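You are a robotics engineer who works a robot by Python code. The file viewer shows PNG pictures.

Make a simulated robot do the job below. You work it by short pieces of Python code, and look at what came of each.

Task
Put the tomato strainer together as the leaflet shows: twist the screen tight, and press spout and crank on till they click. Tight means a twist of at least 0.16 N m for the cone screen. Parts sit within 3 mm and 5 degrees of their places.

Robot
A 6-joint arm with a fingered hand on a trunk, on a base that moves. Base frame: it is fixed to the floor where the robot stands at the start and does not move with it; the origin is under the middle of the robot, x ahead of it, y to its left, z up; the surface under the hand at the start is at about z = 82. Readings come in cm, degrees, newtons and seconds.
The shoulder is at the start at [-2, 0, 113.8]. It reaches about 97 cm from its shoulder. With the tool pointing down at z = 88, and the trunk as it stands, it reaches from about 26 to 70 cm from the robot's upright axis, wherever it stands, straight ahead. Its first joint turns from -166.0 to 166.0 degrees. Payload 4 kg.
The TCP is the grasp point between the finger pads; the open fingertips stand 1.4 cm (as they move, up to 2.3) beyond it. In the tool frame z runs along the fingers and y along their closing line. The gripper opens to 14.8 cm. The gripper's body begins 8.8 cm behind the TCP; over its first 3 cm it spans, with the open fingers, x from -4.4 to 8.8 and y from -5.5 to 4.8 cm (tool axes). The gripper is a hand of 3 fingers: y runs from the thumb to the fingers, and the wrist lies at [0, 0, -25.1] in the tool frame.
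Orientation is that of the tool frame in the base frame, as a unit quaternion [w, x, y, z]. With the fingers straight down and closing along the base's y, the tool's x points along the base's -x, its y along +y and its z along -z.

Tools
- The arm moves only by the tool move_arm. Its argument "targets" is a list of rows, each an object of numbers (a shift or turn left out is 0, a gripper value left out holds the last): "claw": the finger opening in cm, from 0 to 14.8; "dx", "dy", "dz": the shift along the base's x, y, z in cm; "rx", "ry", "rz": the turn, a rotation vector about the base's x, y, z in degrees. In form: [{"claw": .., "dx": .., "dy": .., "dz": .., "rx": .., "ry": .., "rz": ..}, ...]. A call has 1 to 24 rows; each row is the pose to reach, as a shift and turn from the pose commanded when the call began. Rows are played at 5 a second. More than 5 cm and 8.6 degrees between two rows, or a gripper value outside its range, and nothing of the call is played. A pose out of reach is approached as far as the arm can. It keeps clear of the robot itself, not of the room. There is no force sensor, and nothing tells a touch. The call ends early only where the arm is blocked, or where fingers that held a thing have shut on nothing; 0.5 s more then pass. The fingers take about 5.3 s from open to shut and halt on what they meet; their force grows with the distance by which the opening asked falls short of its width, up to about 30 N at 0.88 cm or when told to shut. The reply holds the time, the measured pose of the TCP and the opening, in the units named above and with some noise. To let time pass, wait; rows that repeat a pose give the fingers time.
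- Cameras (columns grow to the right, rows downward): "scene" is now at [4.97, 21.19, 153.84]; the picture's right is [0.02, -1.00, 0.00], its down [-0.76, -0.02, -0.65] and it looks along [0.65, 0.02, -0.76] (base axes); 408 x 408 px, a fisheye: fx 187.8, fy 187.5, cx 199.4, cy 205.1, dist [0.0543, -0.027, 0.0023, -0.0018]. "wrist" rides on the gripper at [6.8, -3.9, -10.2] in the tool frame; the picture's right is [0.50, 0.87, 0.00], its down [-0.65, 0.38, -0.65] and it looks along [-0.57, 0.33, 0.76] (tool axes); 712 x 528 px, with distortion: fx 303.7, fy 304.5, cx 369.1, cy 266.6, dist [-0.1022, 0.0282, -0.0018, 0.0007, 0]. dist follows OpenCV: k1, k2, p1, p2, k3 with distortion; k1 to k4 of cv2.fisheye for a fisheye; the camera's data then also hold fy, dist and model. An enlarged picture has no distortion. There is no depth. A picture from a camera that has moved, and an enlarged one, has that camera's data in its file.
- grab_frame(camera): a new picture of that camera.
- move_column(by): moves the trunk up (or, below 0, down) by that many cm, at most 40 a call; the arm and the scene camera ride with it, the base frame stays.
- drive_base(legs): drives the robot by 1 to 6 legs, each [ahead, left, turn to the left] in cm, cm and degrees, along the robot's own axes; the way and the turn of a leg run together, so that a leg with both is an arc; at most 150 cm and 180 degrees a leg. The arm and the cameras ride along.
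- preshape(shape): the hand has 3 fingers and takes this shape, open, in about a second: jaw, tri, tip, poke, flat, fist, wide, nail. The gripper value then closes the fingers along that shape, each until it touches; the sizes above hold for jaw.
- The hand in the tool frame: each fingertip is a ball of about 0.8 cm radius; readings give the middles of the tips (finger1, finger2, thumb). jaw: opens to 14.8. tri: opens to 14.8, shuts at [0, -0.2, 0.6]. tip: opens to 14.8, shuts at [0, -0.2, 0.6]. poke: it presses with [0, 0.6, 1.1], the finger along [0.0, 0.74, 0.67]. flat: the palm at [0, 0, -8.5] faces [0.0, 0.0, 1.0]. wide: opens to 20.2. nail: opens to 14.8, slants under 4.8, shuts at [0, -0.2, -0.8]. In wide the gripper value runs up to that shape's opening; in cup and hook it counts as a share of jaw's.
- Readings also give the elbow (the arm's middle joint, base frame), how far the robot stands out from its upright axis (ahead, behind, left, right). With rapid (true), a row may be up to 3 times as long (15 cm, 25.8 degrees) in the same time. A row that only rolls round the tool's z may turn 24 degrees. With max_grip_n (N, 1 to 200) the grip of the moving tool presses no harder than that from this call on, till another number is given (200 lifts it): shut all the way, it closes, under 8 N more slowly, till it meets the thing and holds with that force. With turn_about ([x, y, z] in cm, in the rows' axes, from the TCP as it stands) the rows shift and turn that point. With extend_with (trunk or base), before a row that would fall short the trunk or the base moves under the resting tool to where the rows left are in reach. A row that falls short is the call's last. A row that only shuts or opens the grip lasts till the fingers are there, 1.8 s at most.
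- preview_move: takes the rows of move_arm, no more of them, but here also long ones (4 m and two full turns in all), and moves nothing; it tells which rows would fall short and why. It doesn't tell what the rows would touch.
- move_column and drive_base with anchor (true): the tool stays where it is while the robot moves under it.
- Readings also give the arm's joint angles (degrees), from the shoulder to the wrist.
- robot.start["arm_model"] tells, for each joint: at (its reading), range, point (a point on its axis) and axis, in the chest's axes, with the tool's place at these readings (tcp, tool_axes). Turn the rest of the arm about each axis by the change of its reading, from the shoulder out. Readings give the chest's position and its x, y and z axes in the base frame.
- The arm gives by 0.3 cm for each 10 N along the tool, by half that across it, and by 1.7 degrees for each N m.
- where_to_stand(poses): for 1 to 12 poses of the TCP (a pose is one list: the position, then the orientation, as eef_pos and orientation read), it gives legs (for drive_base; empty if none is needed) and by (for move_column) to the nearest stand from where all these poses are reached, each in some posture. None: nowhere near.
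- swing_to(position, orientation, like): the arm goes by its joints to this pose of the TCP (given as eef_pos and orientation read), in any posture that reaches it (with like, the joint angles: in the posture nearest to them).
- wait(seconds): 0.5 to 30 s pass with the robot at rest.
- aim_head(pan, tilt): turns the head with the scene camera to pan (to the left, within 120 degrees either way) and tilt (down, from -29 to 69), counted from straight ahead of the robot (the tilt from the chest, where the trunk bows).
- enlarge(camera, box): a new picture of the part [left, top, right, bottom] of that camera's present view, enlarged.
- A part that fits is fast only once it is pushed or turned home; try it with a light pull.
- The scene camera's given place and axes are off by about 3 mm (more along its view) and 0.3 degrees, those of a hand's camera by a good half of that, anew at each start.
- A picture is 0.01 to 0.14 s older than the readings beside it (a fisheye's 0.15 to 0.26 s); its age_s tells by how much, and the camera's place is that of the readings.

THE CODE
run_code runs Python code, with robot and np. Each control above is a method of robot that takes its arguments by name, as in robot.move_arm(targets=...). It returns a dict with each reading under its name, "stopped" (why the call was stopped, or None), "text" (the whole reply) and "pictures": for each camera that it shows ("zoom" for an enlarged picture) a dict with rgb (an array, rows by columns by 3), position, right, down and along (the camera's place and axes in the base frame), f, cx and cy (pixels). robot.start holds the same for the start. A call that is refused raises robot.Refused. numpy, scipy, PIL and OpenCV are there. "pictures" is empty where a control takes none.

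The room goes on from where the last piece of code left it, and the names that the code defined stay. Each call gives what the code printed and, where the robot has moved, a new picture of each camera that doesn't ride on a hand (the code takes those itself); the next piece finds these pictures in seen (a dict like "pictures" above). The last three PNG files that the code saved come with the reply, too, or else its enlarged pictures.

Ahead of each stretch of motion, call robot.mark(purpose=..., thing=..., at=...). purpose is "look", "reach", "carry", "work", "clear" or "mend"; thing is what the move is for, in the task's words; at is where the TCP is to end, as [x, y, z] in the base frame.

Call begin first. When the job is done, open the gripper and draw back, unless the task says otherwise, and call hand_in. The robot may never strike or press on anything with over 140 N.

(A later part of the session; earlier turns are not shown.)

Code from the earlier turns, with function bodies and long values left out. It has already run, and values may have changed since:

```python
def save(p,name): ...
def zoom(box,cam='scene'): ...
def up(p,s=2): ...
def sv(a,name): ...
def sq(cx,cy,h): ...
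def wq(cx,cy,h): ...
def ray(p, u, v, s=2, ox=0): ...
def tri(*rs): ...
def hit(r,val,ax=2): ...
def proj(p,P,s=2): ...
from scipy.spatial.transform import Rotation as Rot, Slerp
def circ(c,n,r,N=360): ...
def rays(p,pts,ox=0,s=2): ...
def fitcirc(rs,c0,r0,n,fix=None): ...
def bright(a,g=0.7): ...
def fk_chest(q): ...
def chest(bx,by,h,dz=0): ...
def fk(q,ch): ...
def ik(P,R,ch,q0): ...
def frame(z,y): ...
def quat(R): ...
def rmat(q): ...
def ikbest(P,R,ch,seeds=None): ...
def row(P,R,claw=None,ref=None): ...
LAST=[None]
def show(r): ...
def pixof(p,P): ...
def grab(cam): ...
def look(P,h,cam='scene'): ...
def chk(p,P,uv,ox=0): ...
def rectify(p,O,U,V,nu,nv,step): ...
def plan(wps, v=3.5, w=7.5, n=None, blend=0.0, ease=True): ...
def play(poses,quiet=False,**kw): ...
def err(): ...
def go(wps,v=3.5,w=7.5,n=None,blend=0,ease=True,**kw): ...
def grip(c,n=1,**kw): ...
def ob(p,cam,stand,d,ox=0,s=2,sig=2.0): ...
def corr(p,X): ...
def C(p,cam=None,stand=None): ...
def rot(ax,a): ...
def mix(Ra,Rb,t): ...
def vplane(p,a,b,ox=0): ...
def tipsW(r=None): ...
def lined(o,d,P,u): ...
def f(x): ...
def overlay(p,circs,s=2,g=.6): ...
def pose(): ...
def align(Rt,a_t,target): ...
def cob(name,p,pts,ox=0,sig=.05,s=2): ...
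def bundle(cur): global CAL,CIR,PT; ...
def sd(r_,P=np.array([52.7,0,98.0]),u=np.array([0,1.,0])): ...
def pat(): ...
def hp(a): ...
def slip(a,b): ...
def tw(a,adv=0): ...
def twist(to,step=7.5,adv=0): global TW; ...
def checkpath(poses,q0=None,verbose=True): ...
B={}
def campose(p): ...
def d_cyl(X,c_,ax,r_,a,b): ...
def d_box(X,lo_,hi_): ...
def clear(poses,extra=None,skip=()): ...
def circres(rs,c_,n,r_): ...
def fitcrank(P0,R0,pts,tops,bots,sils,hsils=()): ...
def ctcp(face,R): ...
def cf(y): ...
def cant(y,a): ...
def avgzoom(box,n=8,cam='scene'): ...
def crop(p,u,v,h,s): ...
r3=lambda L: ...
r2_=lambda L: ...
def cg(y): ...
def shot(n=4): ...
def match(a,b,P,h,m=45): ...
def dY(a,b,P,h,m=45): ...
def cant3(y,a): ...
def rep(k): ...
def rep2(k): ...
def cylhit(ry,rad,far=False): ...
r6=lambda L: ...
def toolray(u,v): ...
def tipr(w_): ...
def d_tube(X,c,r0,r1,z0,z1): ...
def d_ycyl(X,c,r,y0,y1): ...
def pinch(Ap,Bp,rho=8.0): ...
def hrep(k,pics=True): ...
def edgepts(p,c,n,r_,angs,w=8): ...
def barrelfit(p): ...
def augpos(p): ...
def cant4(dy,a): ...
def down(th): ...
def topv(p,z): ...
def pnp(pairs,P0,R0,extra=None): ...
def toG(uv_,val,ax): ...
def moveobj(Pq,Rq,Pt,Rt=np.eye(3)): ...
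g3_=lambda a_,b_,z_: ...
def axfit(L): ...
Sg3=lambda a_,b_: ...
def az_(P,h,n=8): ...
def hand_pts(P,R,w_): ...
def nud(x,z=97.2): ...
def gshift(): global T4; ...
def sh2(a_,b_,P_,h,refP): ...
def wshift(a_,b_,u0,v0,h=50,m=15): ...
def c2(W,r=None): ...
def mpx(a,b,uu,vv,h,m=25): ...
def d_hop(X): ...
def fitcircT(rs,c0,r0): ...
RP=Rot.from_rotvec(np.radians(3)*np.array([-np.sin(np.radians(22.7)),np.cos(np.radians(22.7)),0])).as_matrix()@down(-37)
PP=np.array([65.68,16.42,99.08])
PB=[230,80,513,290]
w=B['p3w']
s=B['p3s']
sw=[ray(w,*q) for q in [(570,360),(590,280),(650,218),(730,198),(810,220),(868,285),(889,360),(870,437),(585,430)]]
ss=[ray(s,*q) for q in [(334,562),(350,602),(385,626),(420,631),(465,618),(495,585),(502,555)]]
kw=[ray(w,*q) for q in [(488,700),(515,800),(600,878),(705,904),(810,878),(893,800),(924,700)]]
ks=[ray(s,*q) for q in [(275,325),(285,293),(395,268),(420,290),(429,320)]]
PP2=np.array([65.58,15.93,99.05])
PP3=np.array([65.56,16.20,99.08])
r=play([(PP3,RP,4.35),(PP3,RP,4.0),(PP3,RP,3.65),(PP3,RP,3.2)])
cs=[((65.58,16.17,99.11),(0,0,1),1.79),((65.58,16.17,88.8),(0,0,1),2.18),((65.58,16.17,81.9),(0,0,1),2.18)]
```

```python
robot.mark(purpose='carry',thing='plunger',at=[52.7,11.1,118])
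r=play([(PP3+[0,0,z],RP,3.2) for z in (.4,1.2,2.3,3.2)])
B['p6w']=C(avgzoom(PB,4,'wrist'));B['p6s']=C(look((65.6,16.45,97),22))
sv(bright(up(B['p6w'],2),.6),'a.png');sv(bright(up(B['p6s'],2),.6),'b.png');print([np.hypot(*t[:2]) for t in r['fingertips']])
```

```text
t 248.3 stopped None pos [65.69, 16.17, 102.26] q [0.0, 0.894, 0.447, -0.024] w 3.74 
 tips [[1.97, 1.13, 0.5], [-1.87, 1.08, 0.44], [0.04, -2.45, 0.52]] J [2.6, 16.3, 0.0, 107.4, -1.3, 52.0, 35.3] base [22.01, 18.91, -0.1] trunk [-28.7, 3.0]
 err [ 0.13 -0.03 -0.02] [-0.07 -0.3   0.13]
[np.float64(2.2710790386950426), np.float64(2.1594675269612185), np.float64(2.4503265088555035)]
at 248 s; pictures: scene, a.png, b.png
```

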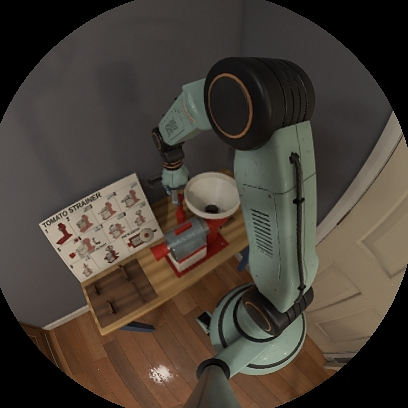

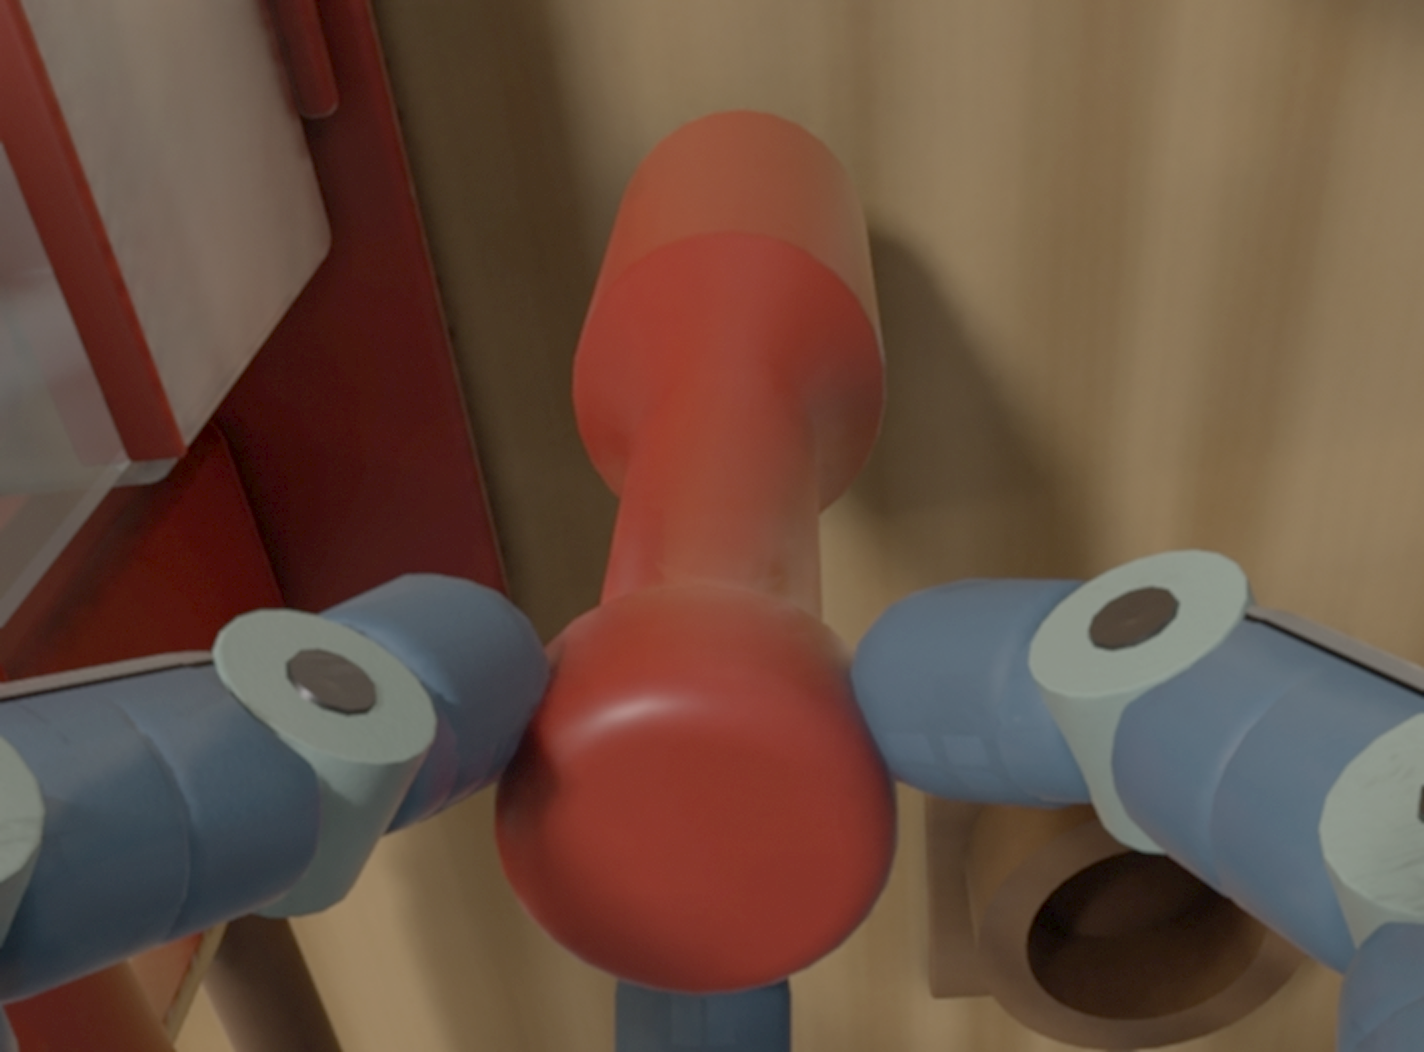

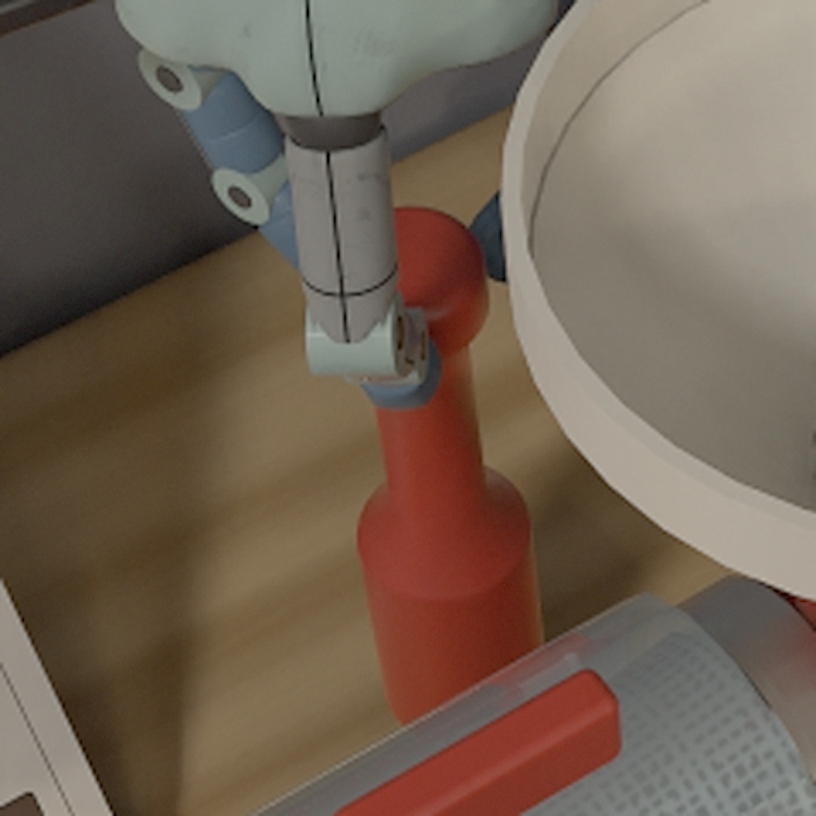

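```python
ang=np.radians(np.arange(0,360,30))
Xp=np.array([[2.2*np.cos(a),2.2*np.sin(a),z] for a in ang for z in (-17.2,-15,-12.5,-10.3)]+[[1.2*np.cos(a),1.2*np.sin(a),z] for a in ang for z in (-8,-6,-4)])
ex=(Xp@RP,np.zeros(len(Xp)))
PQ=np.array([52.72,11.2,123.8])
pp=plan([((66.6,16.6,108),RP),((66.0,16.4,133.8),RP),((53.2,11.4,133.8),RP),(PQ,RP)],v=2.6,blend=2.2)
print(len(pp));clear(pp,extra=ex,skip=('plunger',));checkpath(pp,verbose=4)
dmin=min(d_hop(P+Xp).min() for P,R,c_ in pp);print(dmin)
pv=robot.preview_move(targets=[row(*q) for q in pp[:24]]);print(pv['text'])
if dmin>1.8 and 'every row' in pv['text']:
    r=play(pp)
    B['p7w']=C(avgzoom(PB,4,'wrist'));B['p7s']=C(look((52.6,11,113),40))
    sv(bright(up(B['p7w'],2),.6),'a.png');sv(bright(up(B['p7s'],3),.6),'b.png')
```

```text
23
{'barrel': (5.2, 22), 'throat': (2.0, 22), 'tub': (5.9, 0), 'hopper': (1.1, 22), 'guard': (5.1, 22)}
0 [ 65.78  16.29 103.52] q [  2.  16. 106.  -1.  54.  36.] e 0.0 wrist [ 67.   16.8 128.5] cam [ 67.3  24.9 114. ]
4 [ 66.47  16.56 113.5 ] q [ 2. 10. 96. -1. 70. 36.] e 0.0 wrist [ 67.7  17.1 138.5] cam [ 68.   25.1 124. ]
8 [ 66.24  16.48 123.57] q [ 2.  7. 83. -1. 85. 35.] e 0.0 wrist [ 67.4  17.  148.6] cam [ 67.8  25.1 134. ]
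12 [ 64.69  15.89 132.19] q [ 3.  6. 70. -1. 99. 34.] e 0.0 wrist [ 65.9  16.4 157.2] cam [ 66.2  24.5 142.7]
16 [ 56.96  12.87 133.59] q [ 9. -5. 83. -1. 99. 28.] e 0.0 wrist [ 58.2  13.4 158.6] cam [ 58.5  21.4 144.1]
20 [ 52.9   11.28 127.57] q [ 13. -12. 100.  -0.  88.  24.] e 0.0 wrist [ 54.1  11.8 152.6] cam [ 54.5  19.8 138. ]
22 [ 52.72  11.2  123.8 ] q [ 13. -12. 106.  -0.  82.  24.] e 0.0 wrist [ 53.9  11.7 148.8] cam [ 54.3  19.8 134.3]
1.0679218747690071
every row is in reach
fingertips at the last pose, as now bent (base frame): [[54.9, 12.0, 123.1], [52.5, 9.0, 123.4], [50.8, 12.7, 123.3]]
at 248 s; pictures: scene
```

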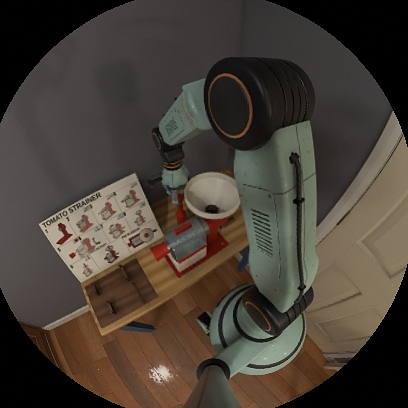

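```python
dd=[round(float(d_hop(P+Xp).min()),1) for P,R,c_ in pp];print(dd)
B['hole0']=az_((52.6,11,106.5),20)
if min(dd[:-2])>1.8:
    r=play(pp)
    B['p7w']=C(avgzoom(PB,4,'wrist'));B['p7s']=C(look((52.6,11,113),40));B['p7t']=az_((52.6,11,106.5),20)
    sv(bright(up(B['p7w'],2),.6),'a.png');sv(bright(up(B['p7s'],3),.6),'b.png');sv(np.hstack([bright(up(B['hole0'],2),.6),bright(up(B['p7t'],2),.6)]),'c.png')
```

```text
[11.1, 9.9, 8.5, 7.0, 5.7, 5.1, 5.1, 4.2, 4.0, 3.9, 3.8, 3.3, 2.6, 2.3, 2.6, 2.7, 2.8, 3.5, 4.3, 4.4, 3.3, 1.8, 1.1]
t 253.3 stopped None pos [52.7, 11.22, 123.68] q [-0.002, 0.894, 0.447, -0.028] w 3.7 
 tips [[2.11, 1.09, 0.54], [-1.93, 1.0, 0.36], [0.04, -2.45, 0.52]] J [13.2, -12.1, 0.0, 106.3, -0.4, 81.8, 24.0] base [22.01, 18.91, -0.1] trunk [-28.7, 3.0]
 err [-0.02  0.02 -0.12] [-0.07  0.21  0.13]
at 253 s; pictures: scene, a.png, b.png, c.png
```

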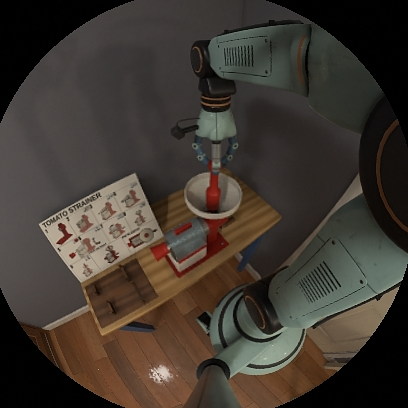

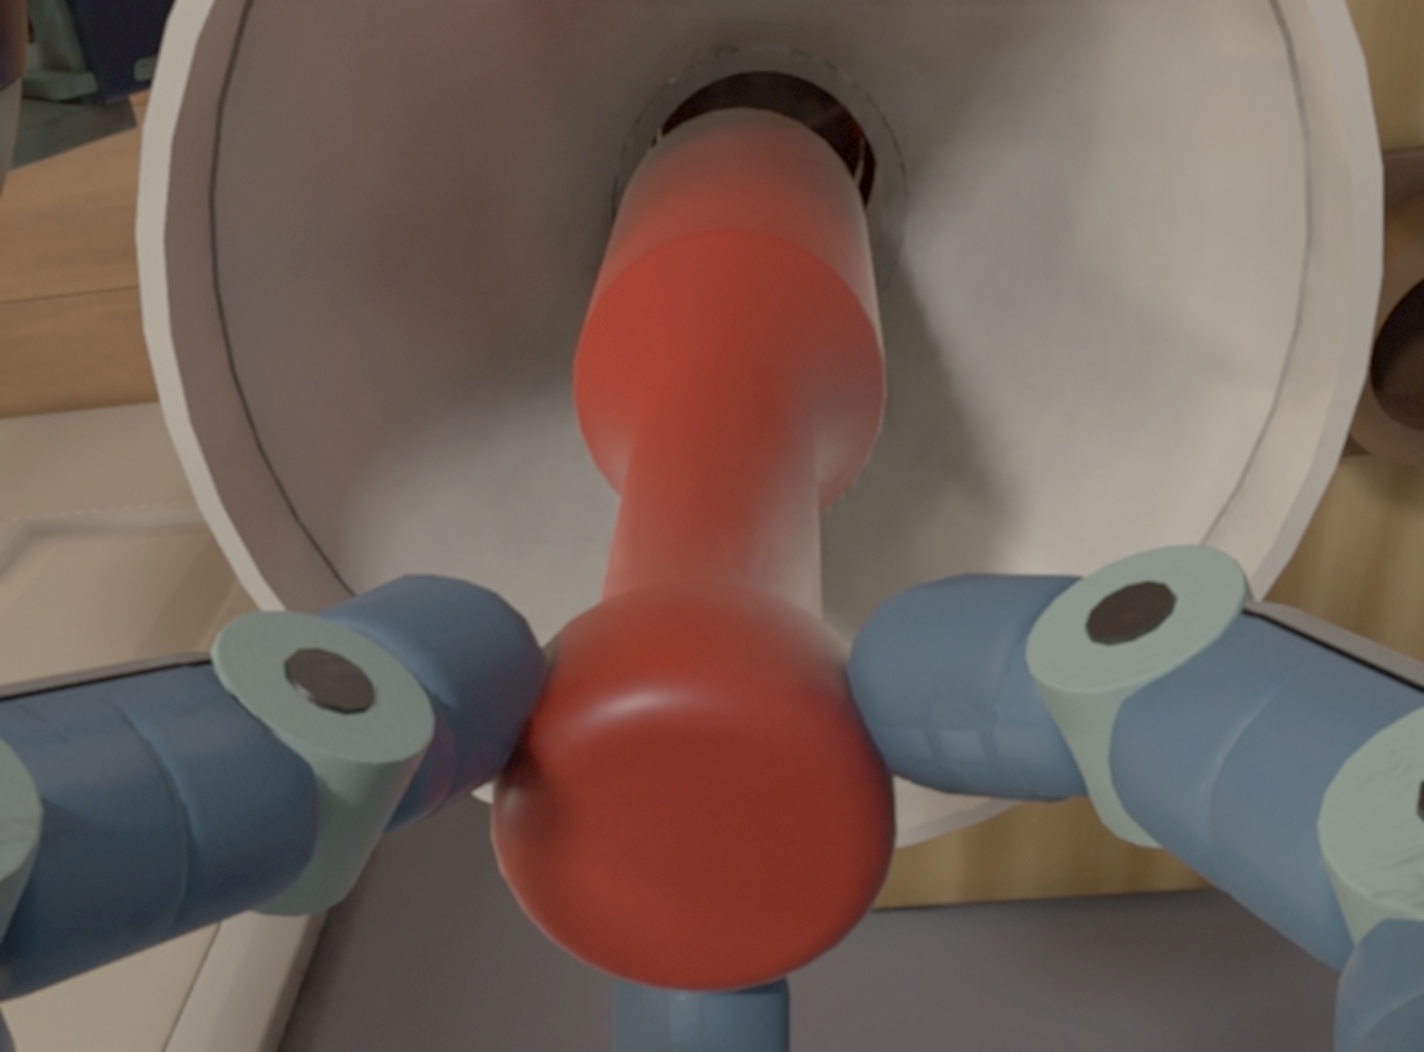

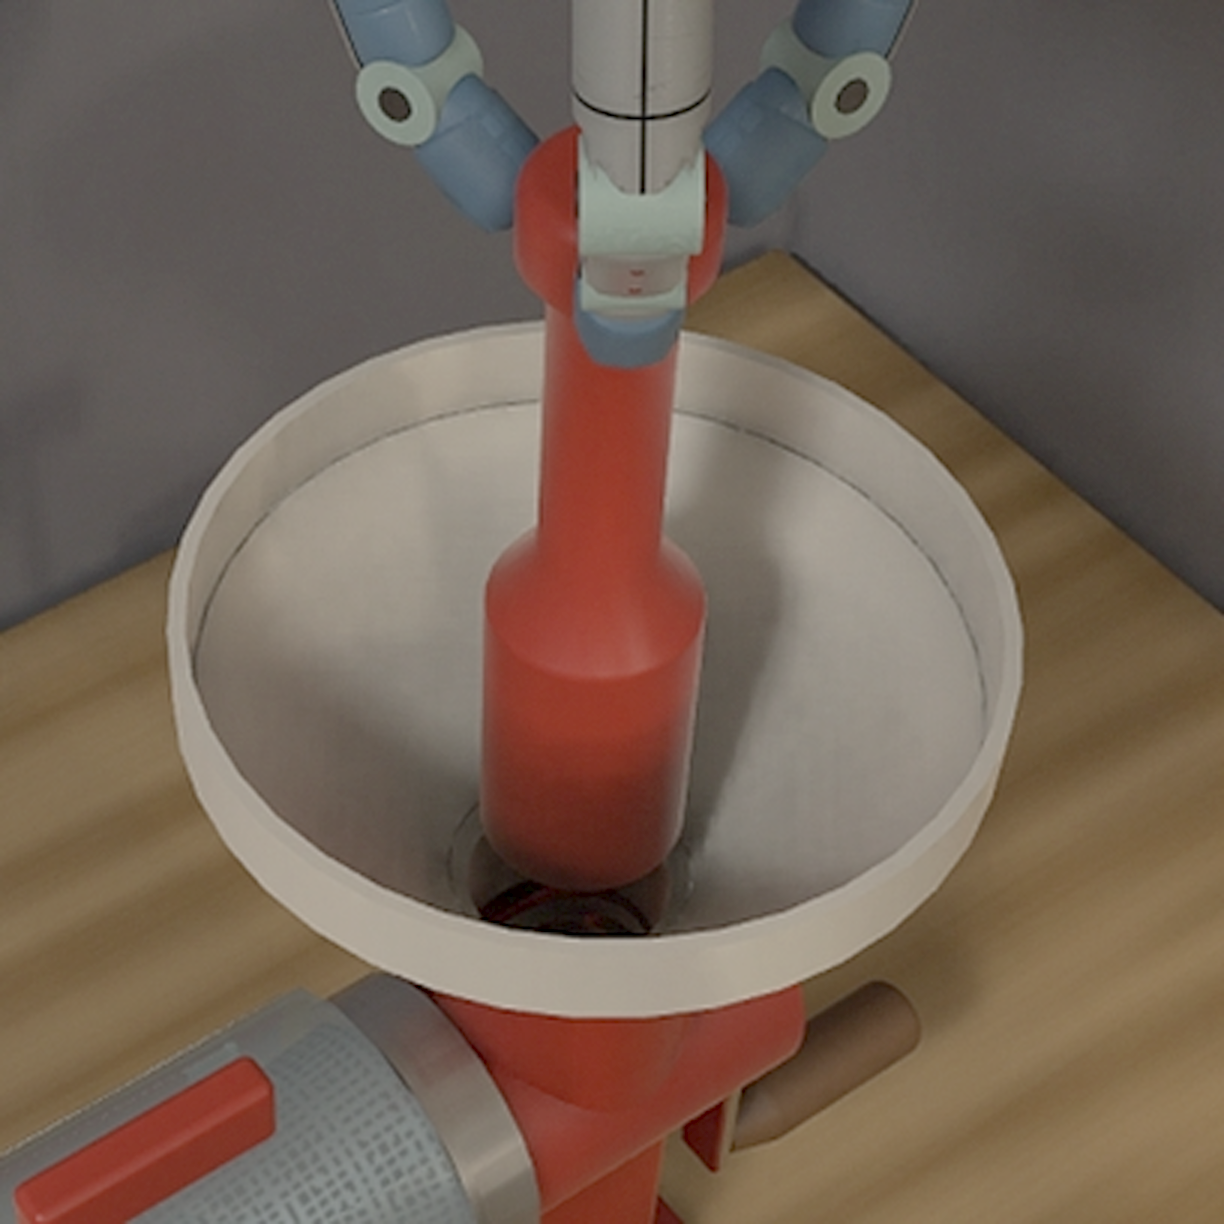

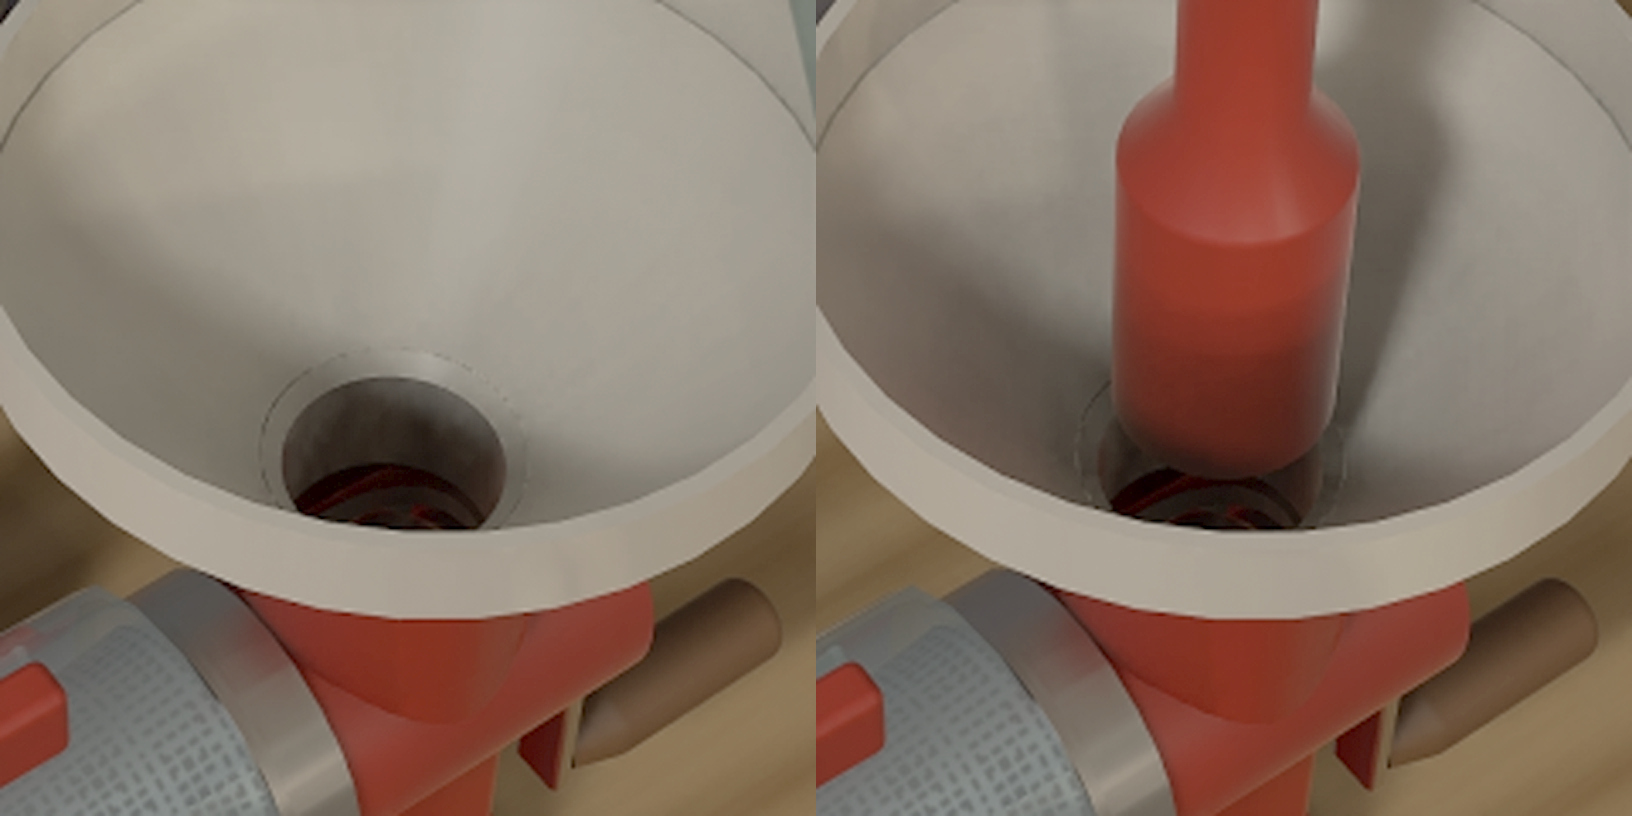

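```python
w=B['p7w'];s=B['p7s'];t=B['p7t'];h0=B['hole0']
hw=[ray(w,*q) for q in [(660,130),(690,95),(725,77),(762,71),(805,80),(845,108),(868,145),(876,185)]]
hs=[ray(h0,*q) for q in [(282,463),(300,413),(345,384),(393,377),(445,388),(488,420),(506,468),(492,512),(297,510)]]
print('hole both',fitcirc(hw+hs,(52.6,11,104.6),2.25,(0,0,1)))
print('hole w',fitcirc(hw,(52.6,11,104.6),2.25,(0,0,1),fix=[2]),'s',fitcirc(hs,(52.6,11,104.6),2.25,(0,0,1),fix=[2]))
bw=[ray(w,*q) for q in [(630,180),(660,140),(700,115),(742,108),(790,118),(830,146),(855,187)]]
bs=[ray(t,u-816,v) for u,v in [(1114,408),(1135,445),(1175,470),(1222,478),(1270,471),(1310,447),(1333,410)]]
print('foot both',fitcirc(bw+bs,(52.6,11,106.6),2.2,(0,0,1)))
print('foot w',fitcirc(bw,(52.6,11,106.6),2.2,(0,0,1),fix=[2]),'s',fitcirc(bs,(52.6,11,106.6),2.2,(0,0,1),fix=[2]))
sw=[ray(w,*q) for q in [(574,385),(592,312),(650,250),(730,229),(810,250),(866,310),(886,385),(868,460),(592,460)]]
ss=[ray(t,u-816,v) for u,v in [(1116,158),(1135,205),(1185,236),(1240,245),(1295,235),(1342,205),(1360,160),(1335,108),(1140,105)]]
print('shoulder',fitcirc(sw+ss,(52.6,11,113.5),2.2,(0,0,1)))
kw=[ray(w,*q) for q in [(492,820),(520,900),(600,970),(695,991),(790,970),(868,900),(895,820)]]
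ks=[ray(s,u,v,3) for u,v in [(515,200),(530,158),(575,128),(715,160),(729,205)]]
print('knob',fitcirc(kw+ks,(52.6,11,123.8),1.75,(0,0,1)))
B['p7z']=C(avgzoom([300,70,460,189],6,'wrist'));sv(bright(up(B['p7z'],2),.5),'a.png')
B['p7u']=az_((52.6,11,106),11);sv(bright(up(B['p7u'],3),.45),'b.png')
```

```text
hole both (array([ 52.64,  11.03, 104.67,   2.27]), 0.05)
hole w (array([ 52.66,  11.08, 104.6 ,   2.21]), 0.015) s (array([ 52.67,  11.  , 104.6 ,   2.28]), 0.014)
foot both (array([ 52.42,  11.12, 107.47,   2.21]), 0.059)
foot w (array([ 52.38,  10.96, 106.6 ,   2.21]), 0.01) s (array([ 52.9 ,  10.66, 106.6 ,   2.23]), 0.023)
shoulder (array([ 52.51,  11.2 , 114.1 ,   2.17]), 0.087)
knob (array([ 52.63,  11.27, 124.08,   1.76]), 0.109)
at 253 s; pictures: a.png, b.png
```

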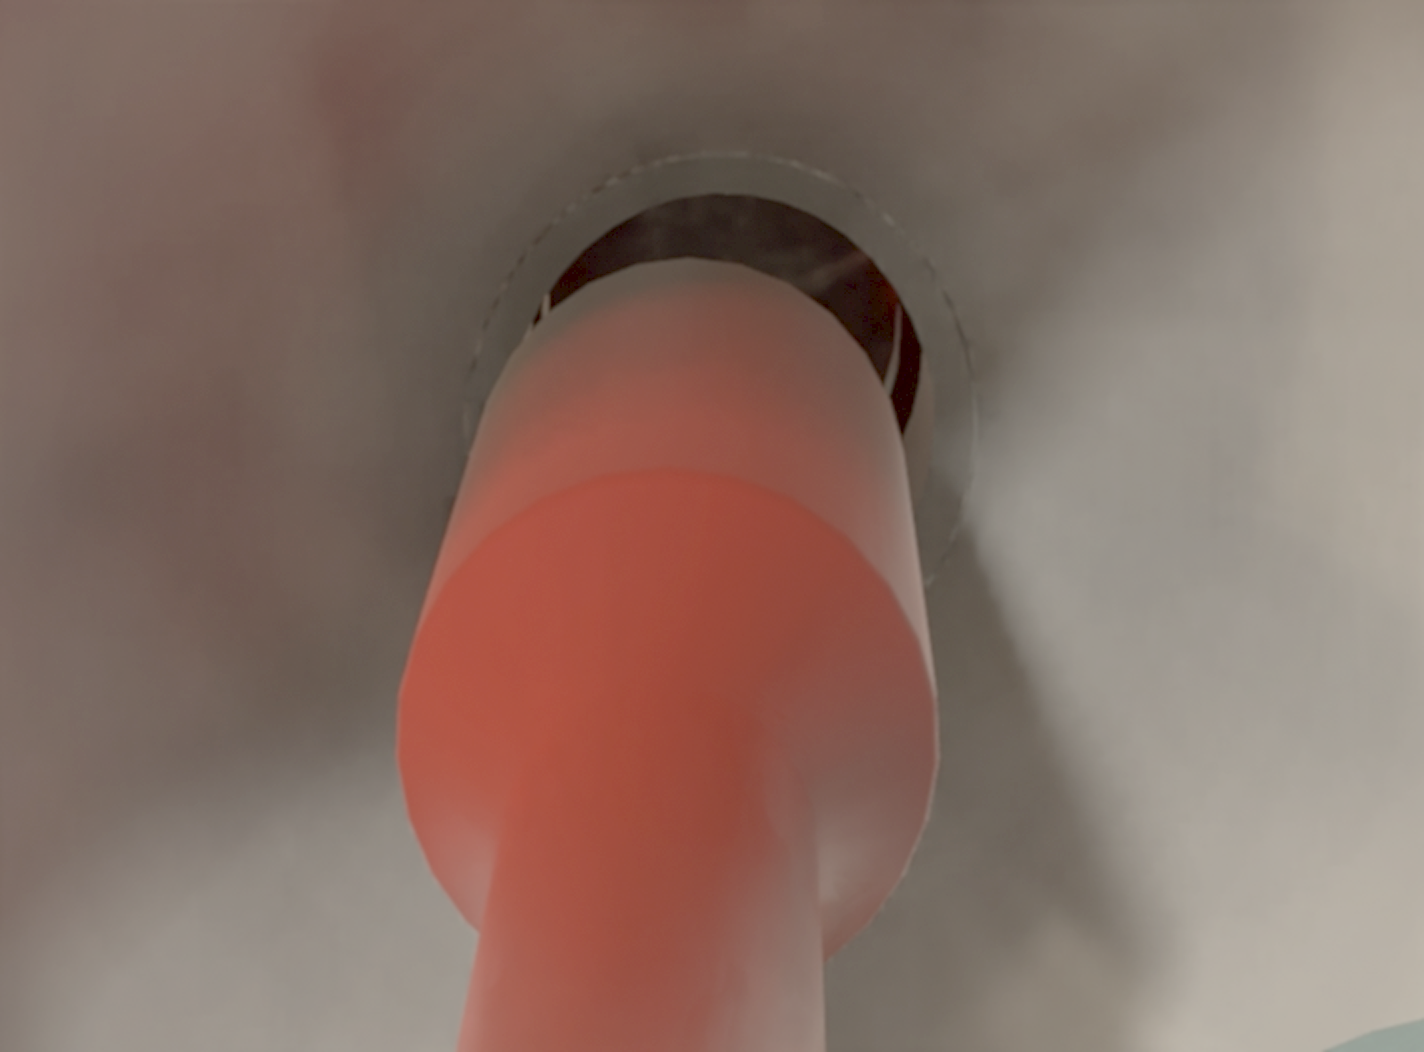

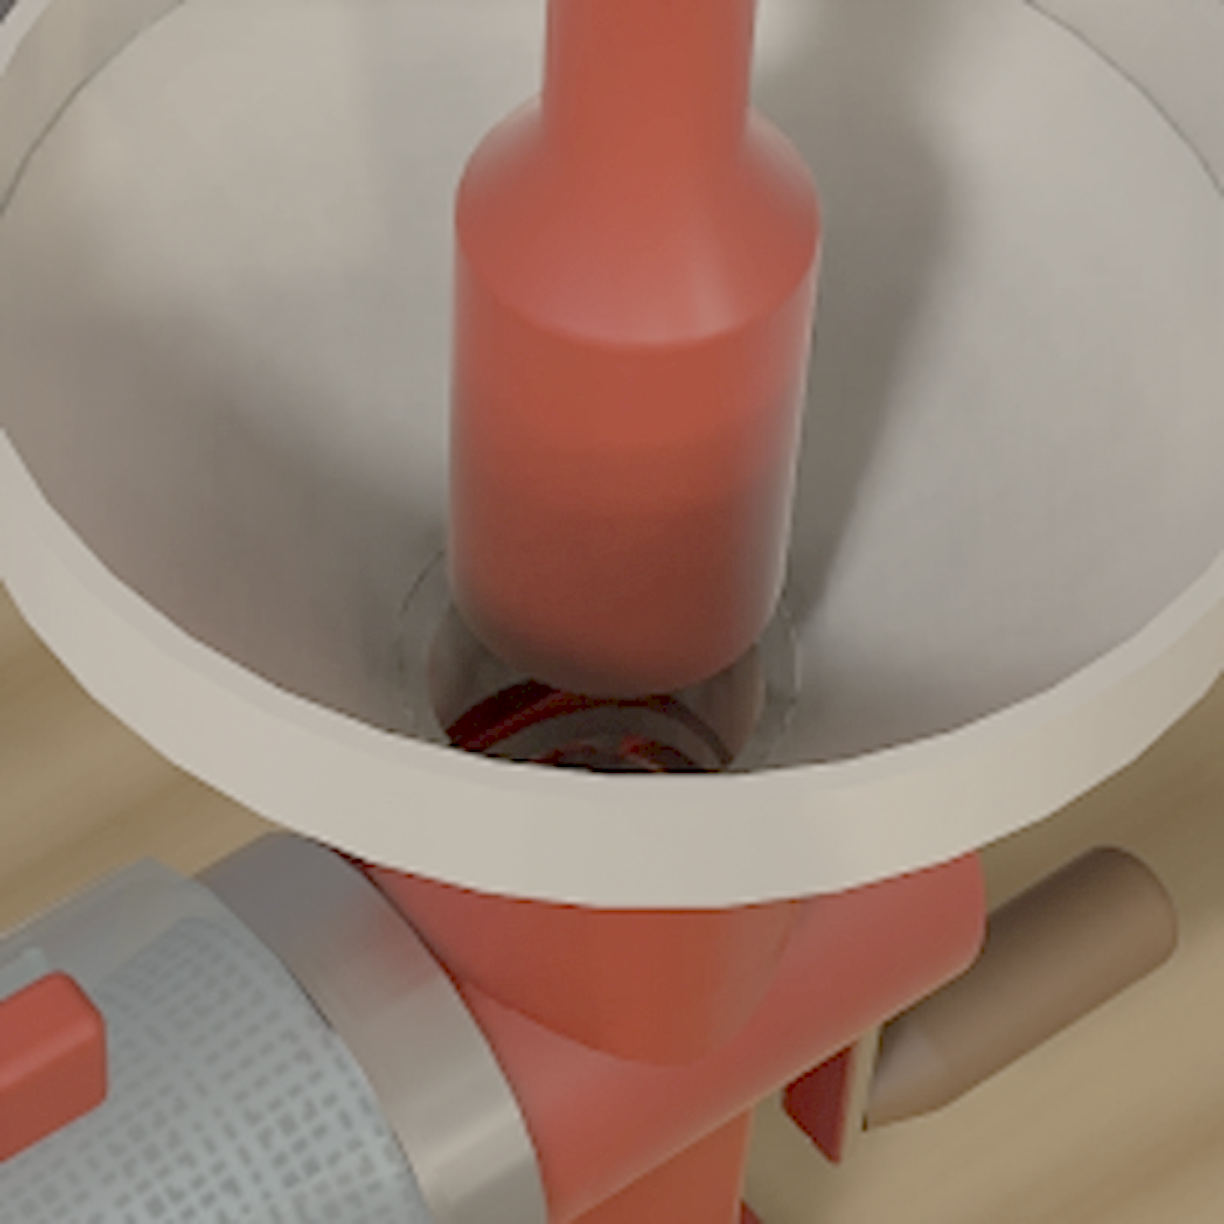

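```python
ax_=np.array([.21,.15,16.6]);ax_/=np.linalg.norm(ax_)
D=Rot.from_rotvec(np.cross(ax_,[0,0,1])).as_matrix();RQ=D@RP
PQ2=PQ+[.01,-.24,-1.9]
r=play([(PQ+(PQ2-PQ)*.4,mix(RP,RQ,.6) if False else RQ,3.2),(PQ+(PQ2-PQ)*.85,RQ,3.2),(PQ2,RQ,3.2)])
B['p8z']=C(avgzoom([300,70,460,189],6,'wrist'));sv(bright(up(B['p8z'],2),.5),'a.png')
B['p8u']=az_((52.6,11,106),11);sv(bright(up(B['p8u'],3),.45),'b.png')
```

```text
t 254.2 stopped None pos [52.79, 10.87, 121.83] q [-0.003, 0.895, 0.446, -0.018] w 3.67 
 tips [[2.11, 1.09, 0.54], [-1.93, 1.01, 0.47], [0.04, -2.45, 0.52]] J [14.1, -12.1, 0.0, 109.4, 0.5, 78.0, 22.9] base [22.01, 18.91, -0.1] trunk [-28.7, 3.0]
 err [ 0.06 -0.09 -0.07] [ 0.03 -0.04 -0.03]
at 254 s; pictures: scene, a.png, b.png
```

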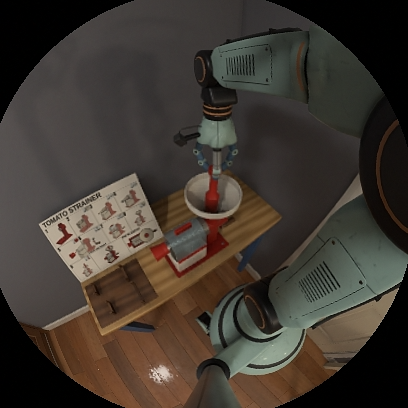

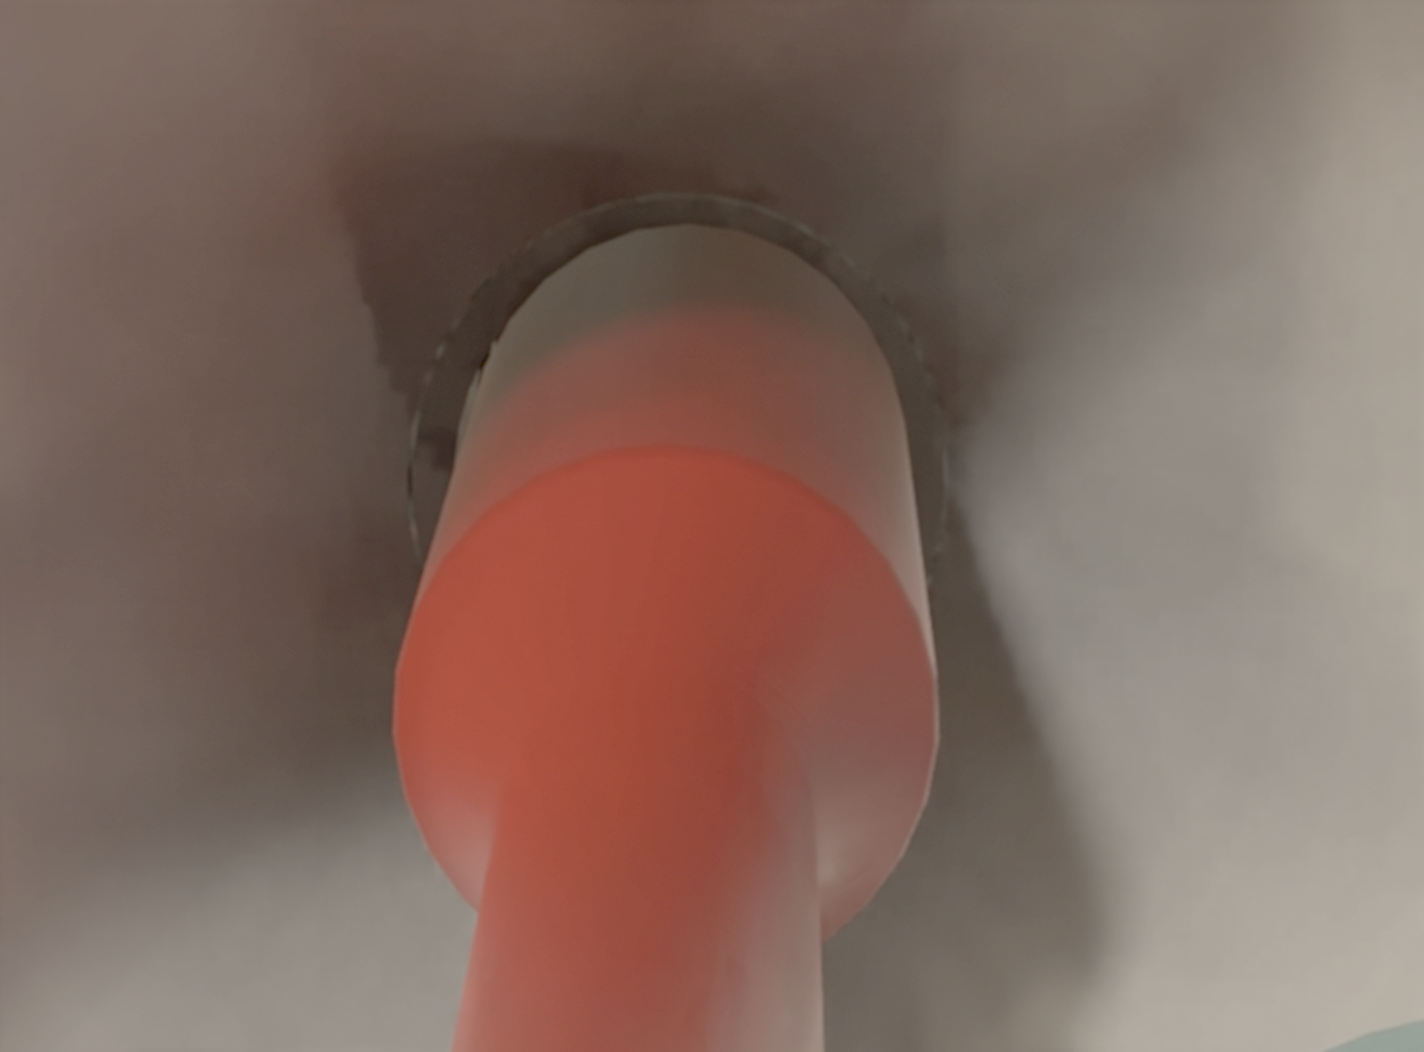

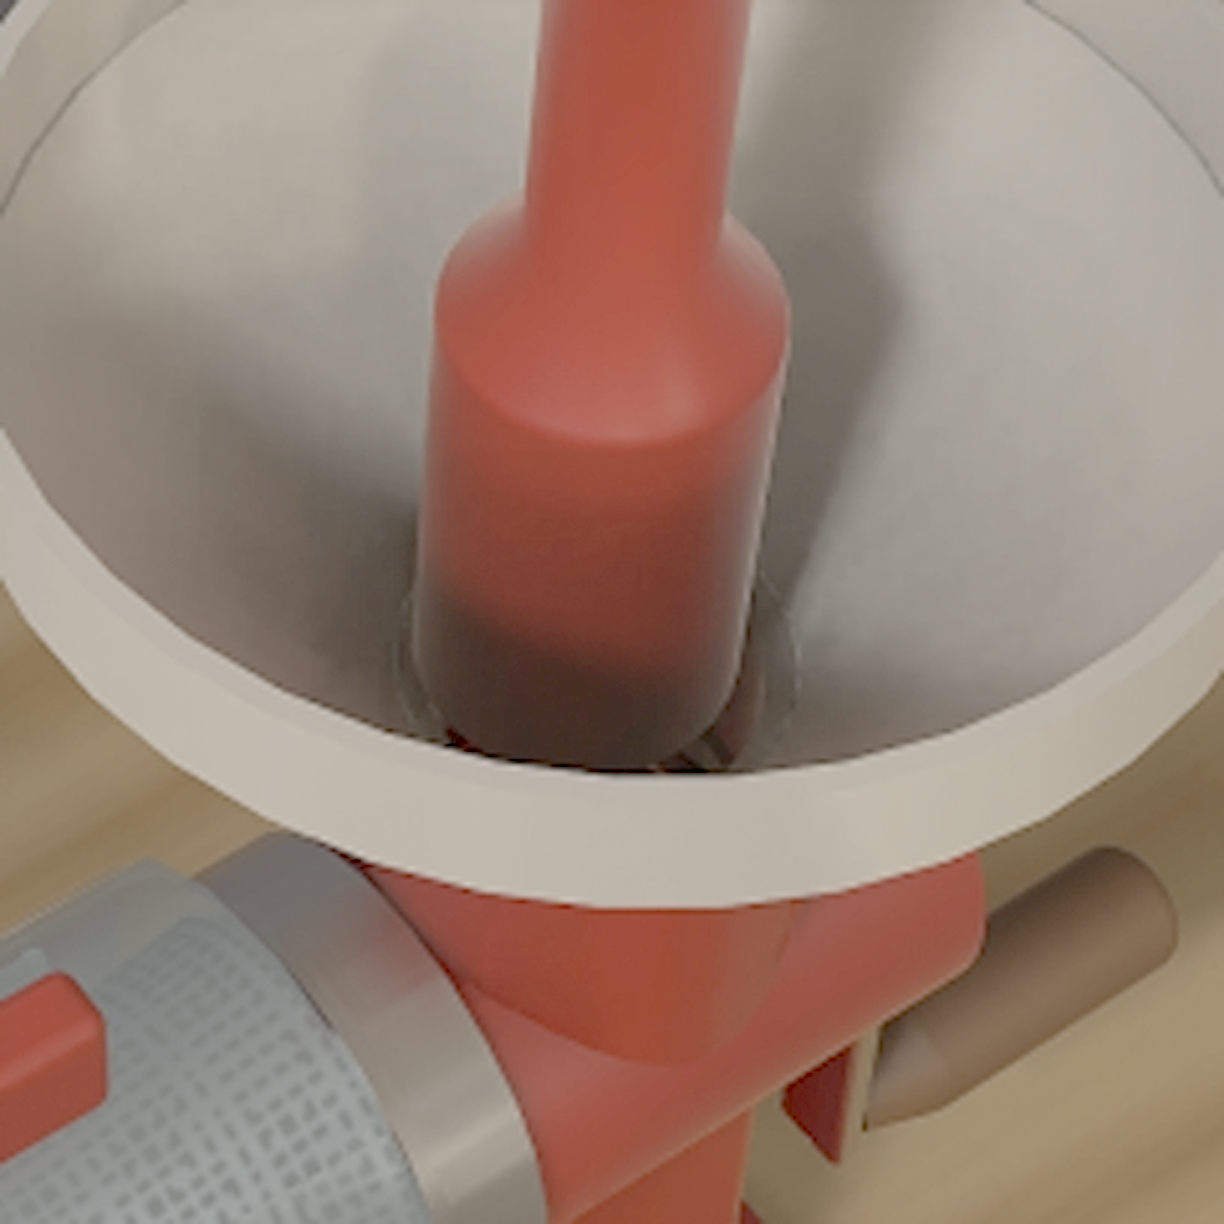

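```python
B['p9z']=C(avgzoom([300,70,460,189],6,'wrist'))
print(mpx(B['p8z'],B['p9z'],345,118,(50,14),25),mpx(B['p8z'],B['p9z'],335,230,(60,14),25))
w=B['p8z'];t=B['p8u']
ring=[ray(w,*q) for q in [(409,480),(430,375),(490,278),(580,213),(680,193),(790,221),(880,300),(935,400),(946,490),(413,535)]]
rs_=[ray(t,u,v,3) for u,v in [(398,665),(405,610),(412,715),(760,578),(790,630),(798,675),(785,725)]]
print('ring',fitcirc(ring+rs_,(52.6,11,104.7),2.7,(0,0,1)),fitcirc(ring,(52.6,11,104.7),2.7,(0,0,1),fix=[2]))
bw=[ray(w,*q) for q in [(497,340),(545,280),(610,240),(685,224),(770,240),(840,288),(887,358)]]
bs=[ray(t,u,v,3) for u,v in [(414,660),(425,695),(450,728),(490,752),(680,750),(715,722),(738,680)]]
print('foot',fitcirc(bw+bs,(52.6,11,105.6),2.2,(0,0,1)),fitcirc(bw,(52.6,11,105.55),2.2,(0,0,1),fix=[2]))
sw=[ray(w,*q) for q in [(393,720),(420,600),(520,485),(660,444),(800,480),(905,590),(940,725),(905,855),(430,850)]]
ss=[ray(t,u,v,3) for u,v in [(435,310),(460,378),(530,428),(615,443),(700,428),(765,380),(790,322),(755,243),(475,228)]]
print('shoulder',fitcirc(sw+ss,(52.6,11,112),2.2,(0,0,1)))
B['p9w']=C(avgzoom(PB,4,'wrist'))
sv(np.hstack([bright(B['p7w']['rgb'],.6),bright(B['p9w']['rgb'],.6)]),'a.png')
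print('knob',mpx(B['p7w'],B['p9w'],348,480,(50,20),15))
```

```text
(array([0., 0.]), 0.999) (array([-0.  ,  0.03]), 0.998)
ring (array([ 52.72,  10.95, 104.87,   2.71]), 0.031) (array([ 52.72,  10.9 , 104.7 ,   2.74]), 0.037)
foot (array([ 52.86,  11.24, 105.4 ,   2.25]), 0.051) (array([ 52.89,  11.37, 105.55,   2.18]), 0.005)
shoulder (array([ 52.81,  11.2 , 112.07,   2.17]), 0.06)
knob (array([-1.37, -1.05]), 0.998)
at 254 s; pictures: a.png
```

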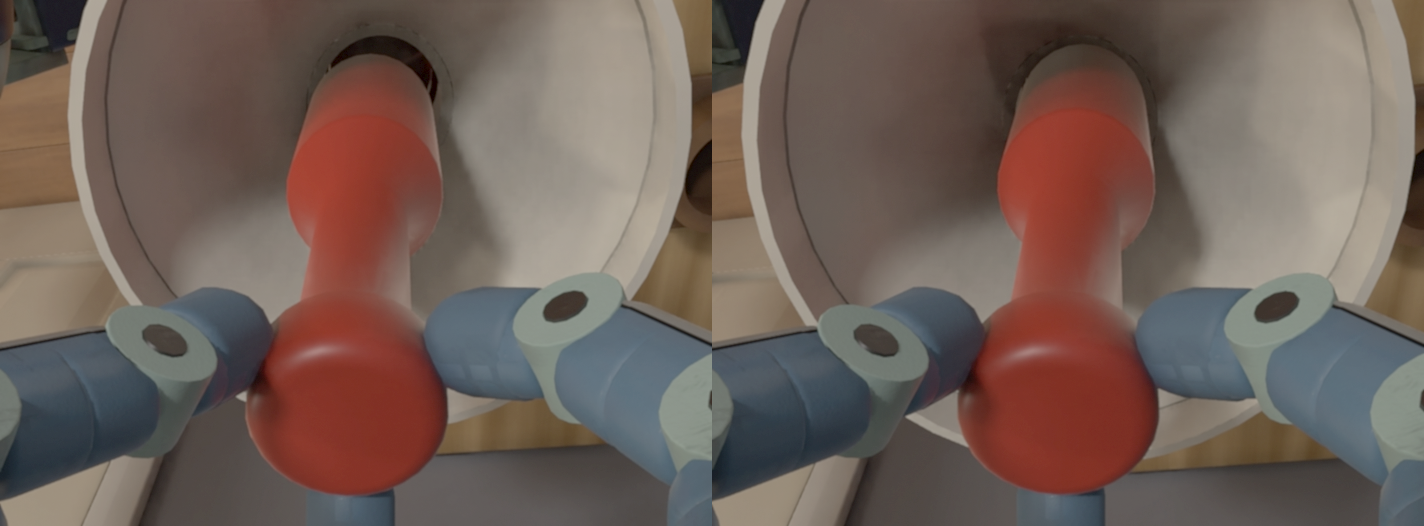

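```python
ax_=np.array([-.14,-.28,16.5]);ax_/=np.linalg.norm(ax_)
D=Rot.from_rotvec(np.cross(ax_,[0,0,1]));RQ2=D.as_matrix()@RQ;RQh=Rot.from_rotvec(D.as_rotvec()*.5).as_matrix()@RQ
PQ3=PQ2+[0,-.06,-.45]
r=play([(PQ2+[0,-.03,0],RQh,3.2),(PQ2+[0,-.06,-.15],RQ2,3.2),(PQ3,RQ2,3.2)])
B['paz']=C(avgzoom([300,70,460,189],6,'wrist'));sv(bright(up(B['paz'],2),.5),'a.png')
B['pau']=az_((52.6,11,106),11);sv(bright(up(B['pau'],3),.45),'b.png')
print(mpx(B['p8z'],B['paz'],335,230,(60,14),25))
```

```text
t 255.2 stopped None pos [52.84, 10.91, 121.42] q [0.002, 0.894, 0.447, -0.027] w 3.67 
 tips [[2.11, 1.09, 0.54], [-1.93, 1.01, 0.47], [0.04, -2.45, 0.52]] J [13.5, -11.8, 0.0, 109.8, -0.5, 77.5, 23.8] base [22.01, 18.91, -0.1] trunk [-28.7, 3.0]
 err [ 0.11  0.01 -0.03] [0.03 0.14 0.14]
(array([ 1.71, -0.8 ]), 0.993)
at 255 s; pictures: scene, a.png, b.png
```

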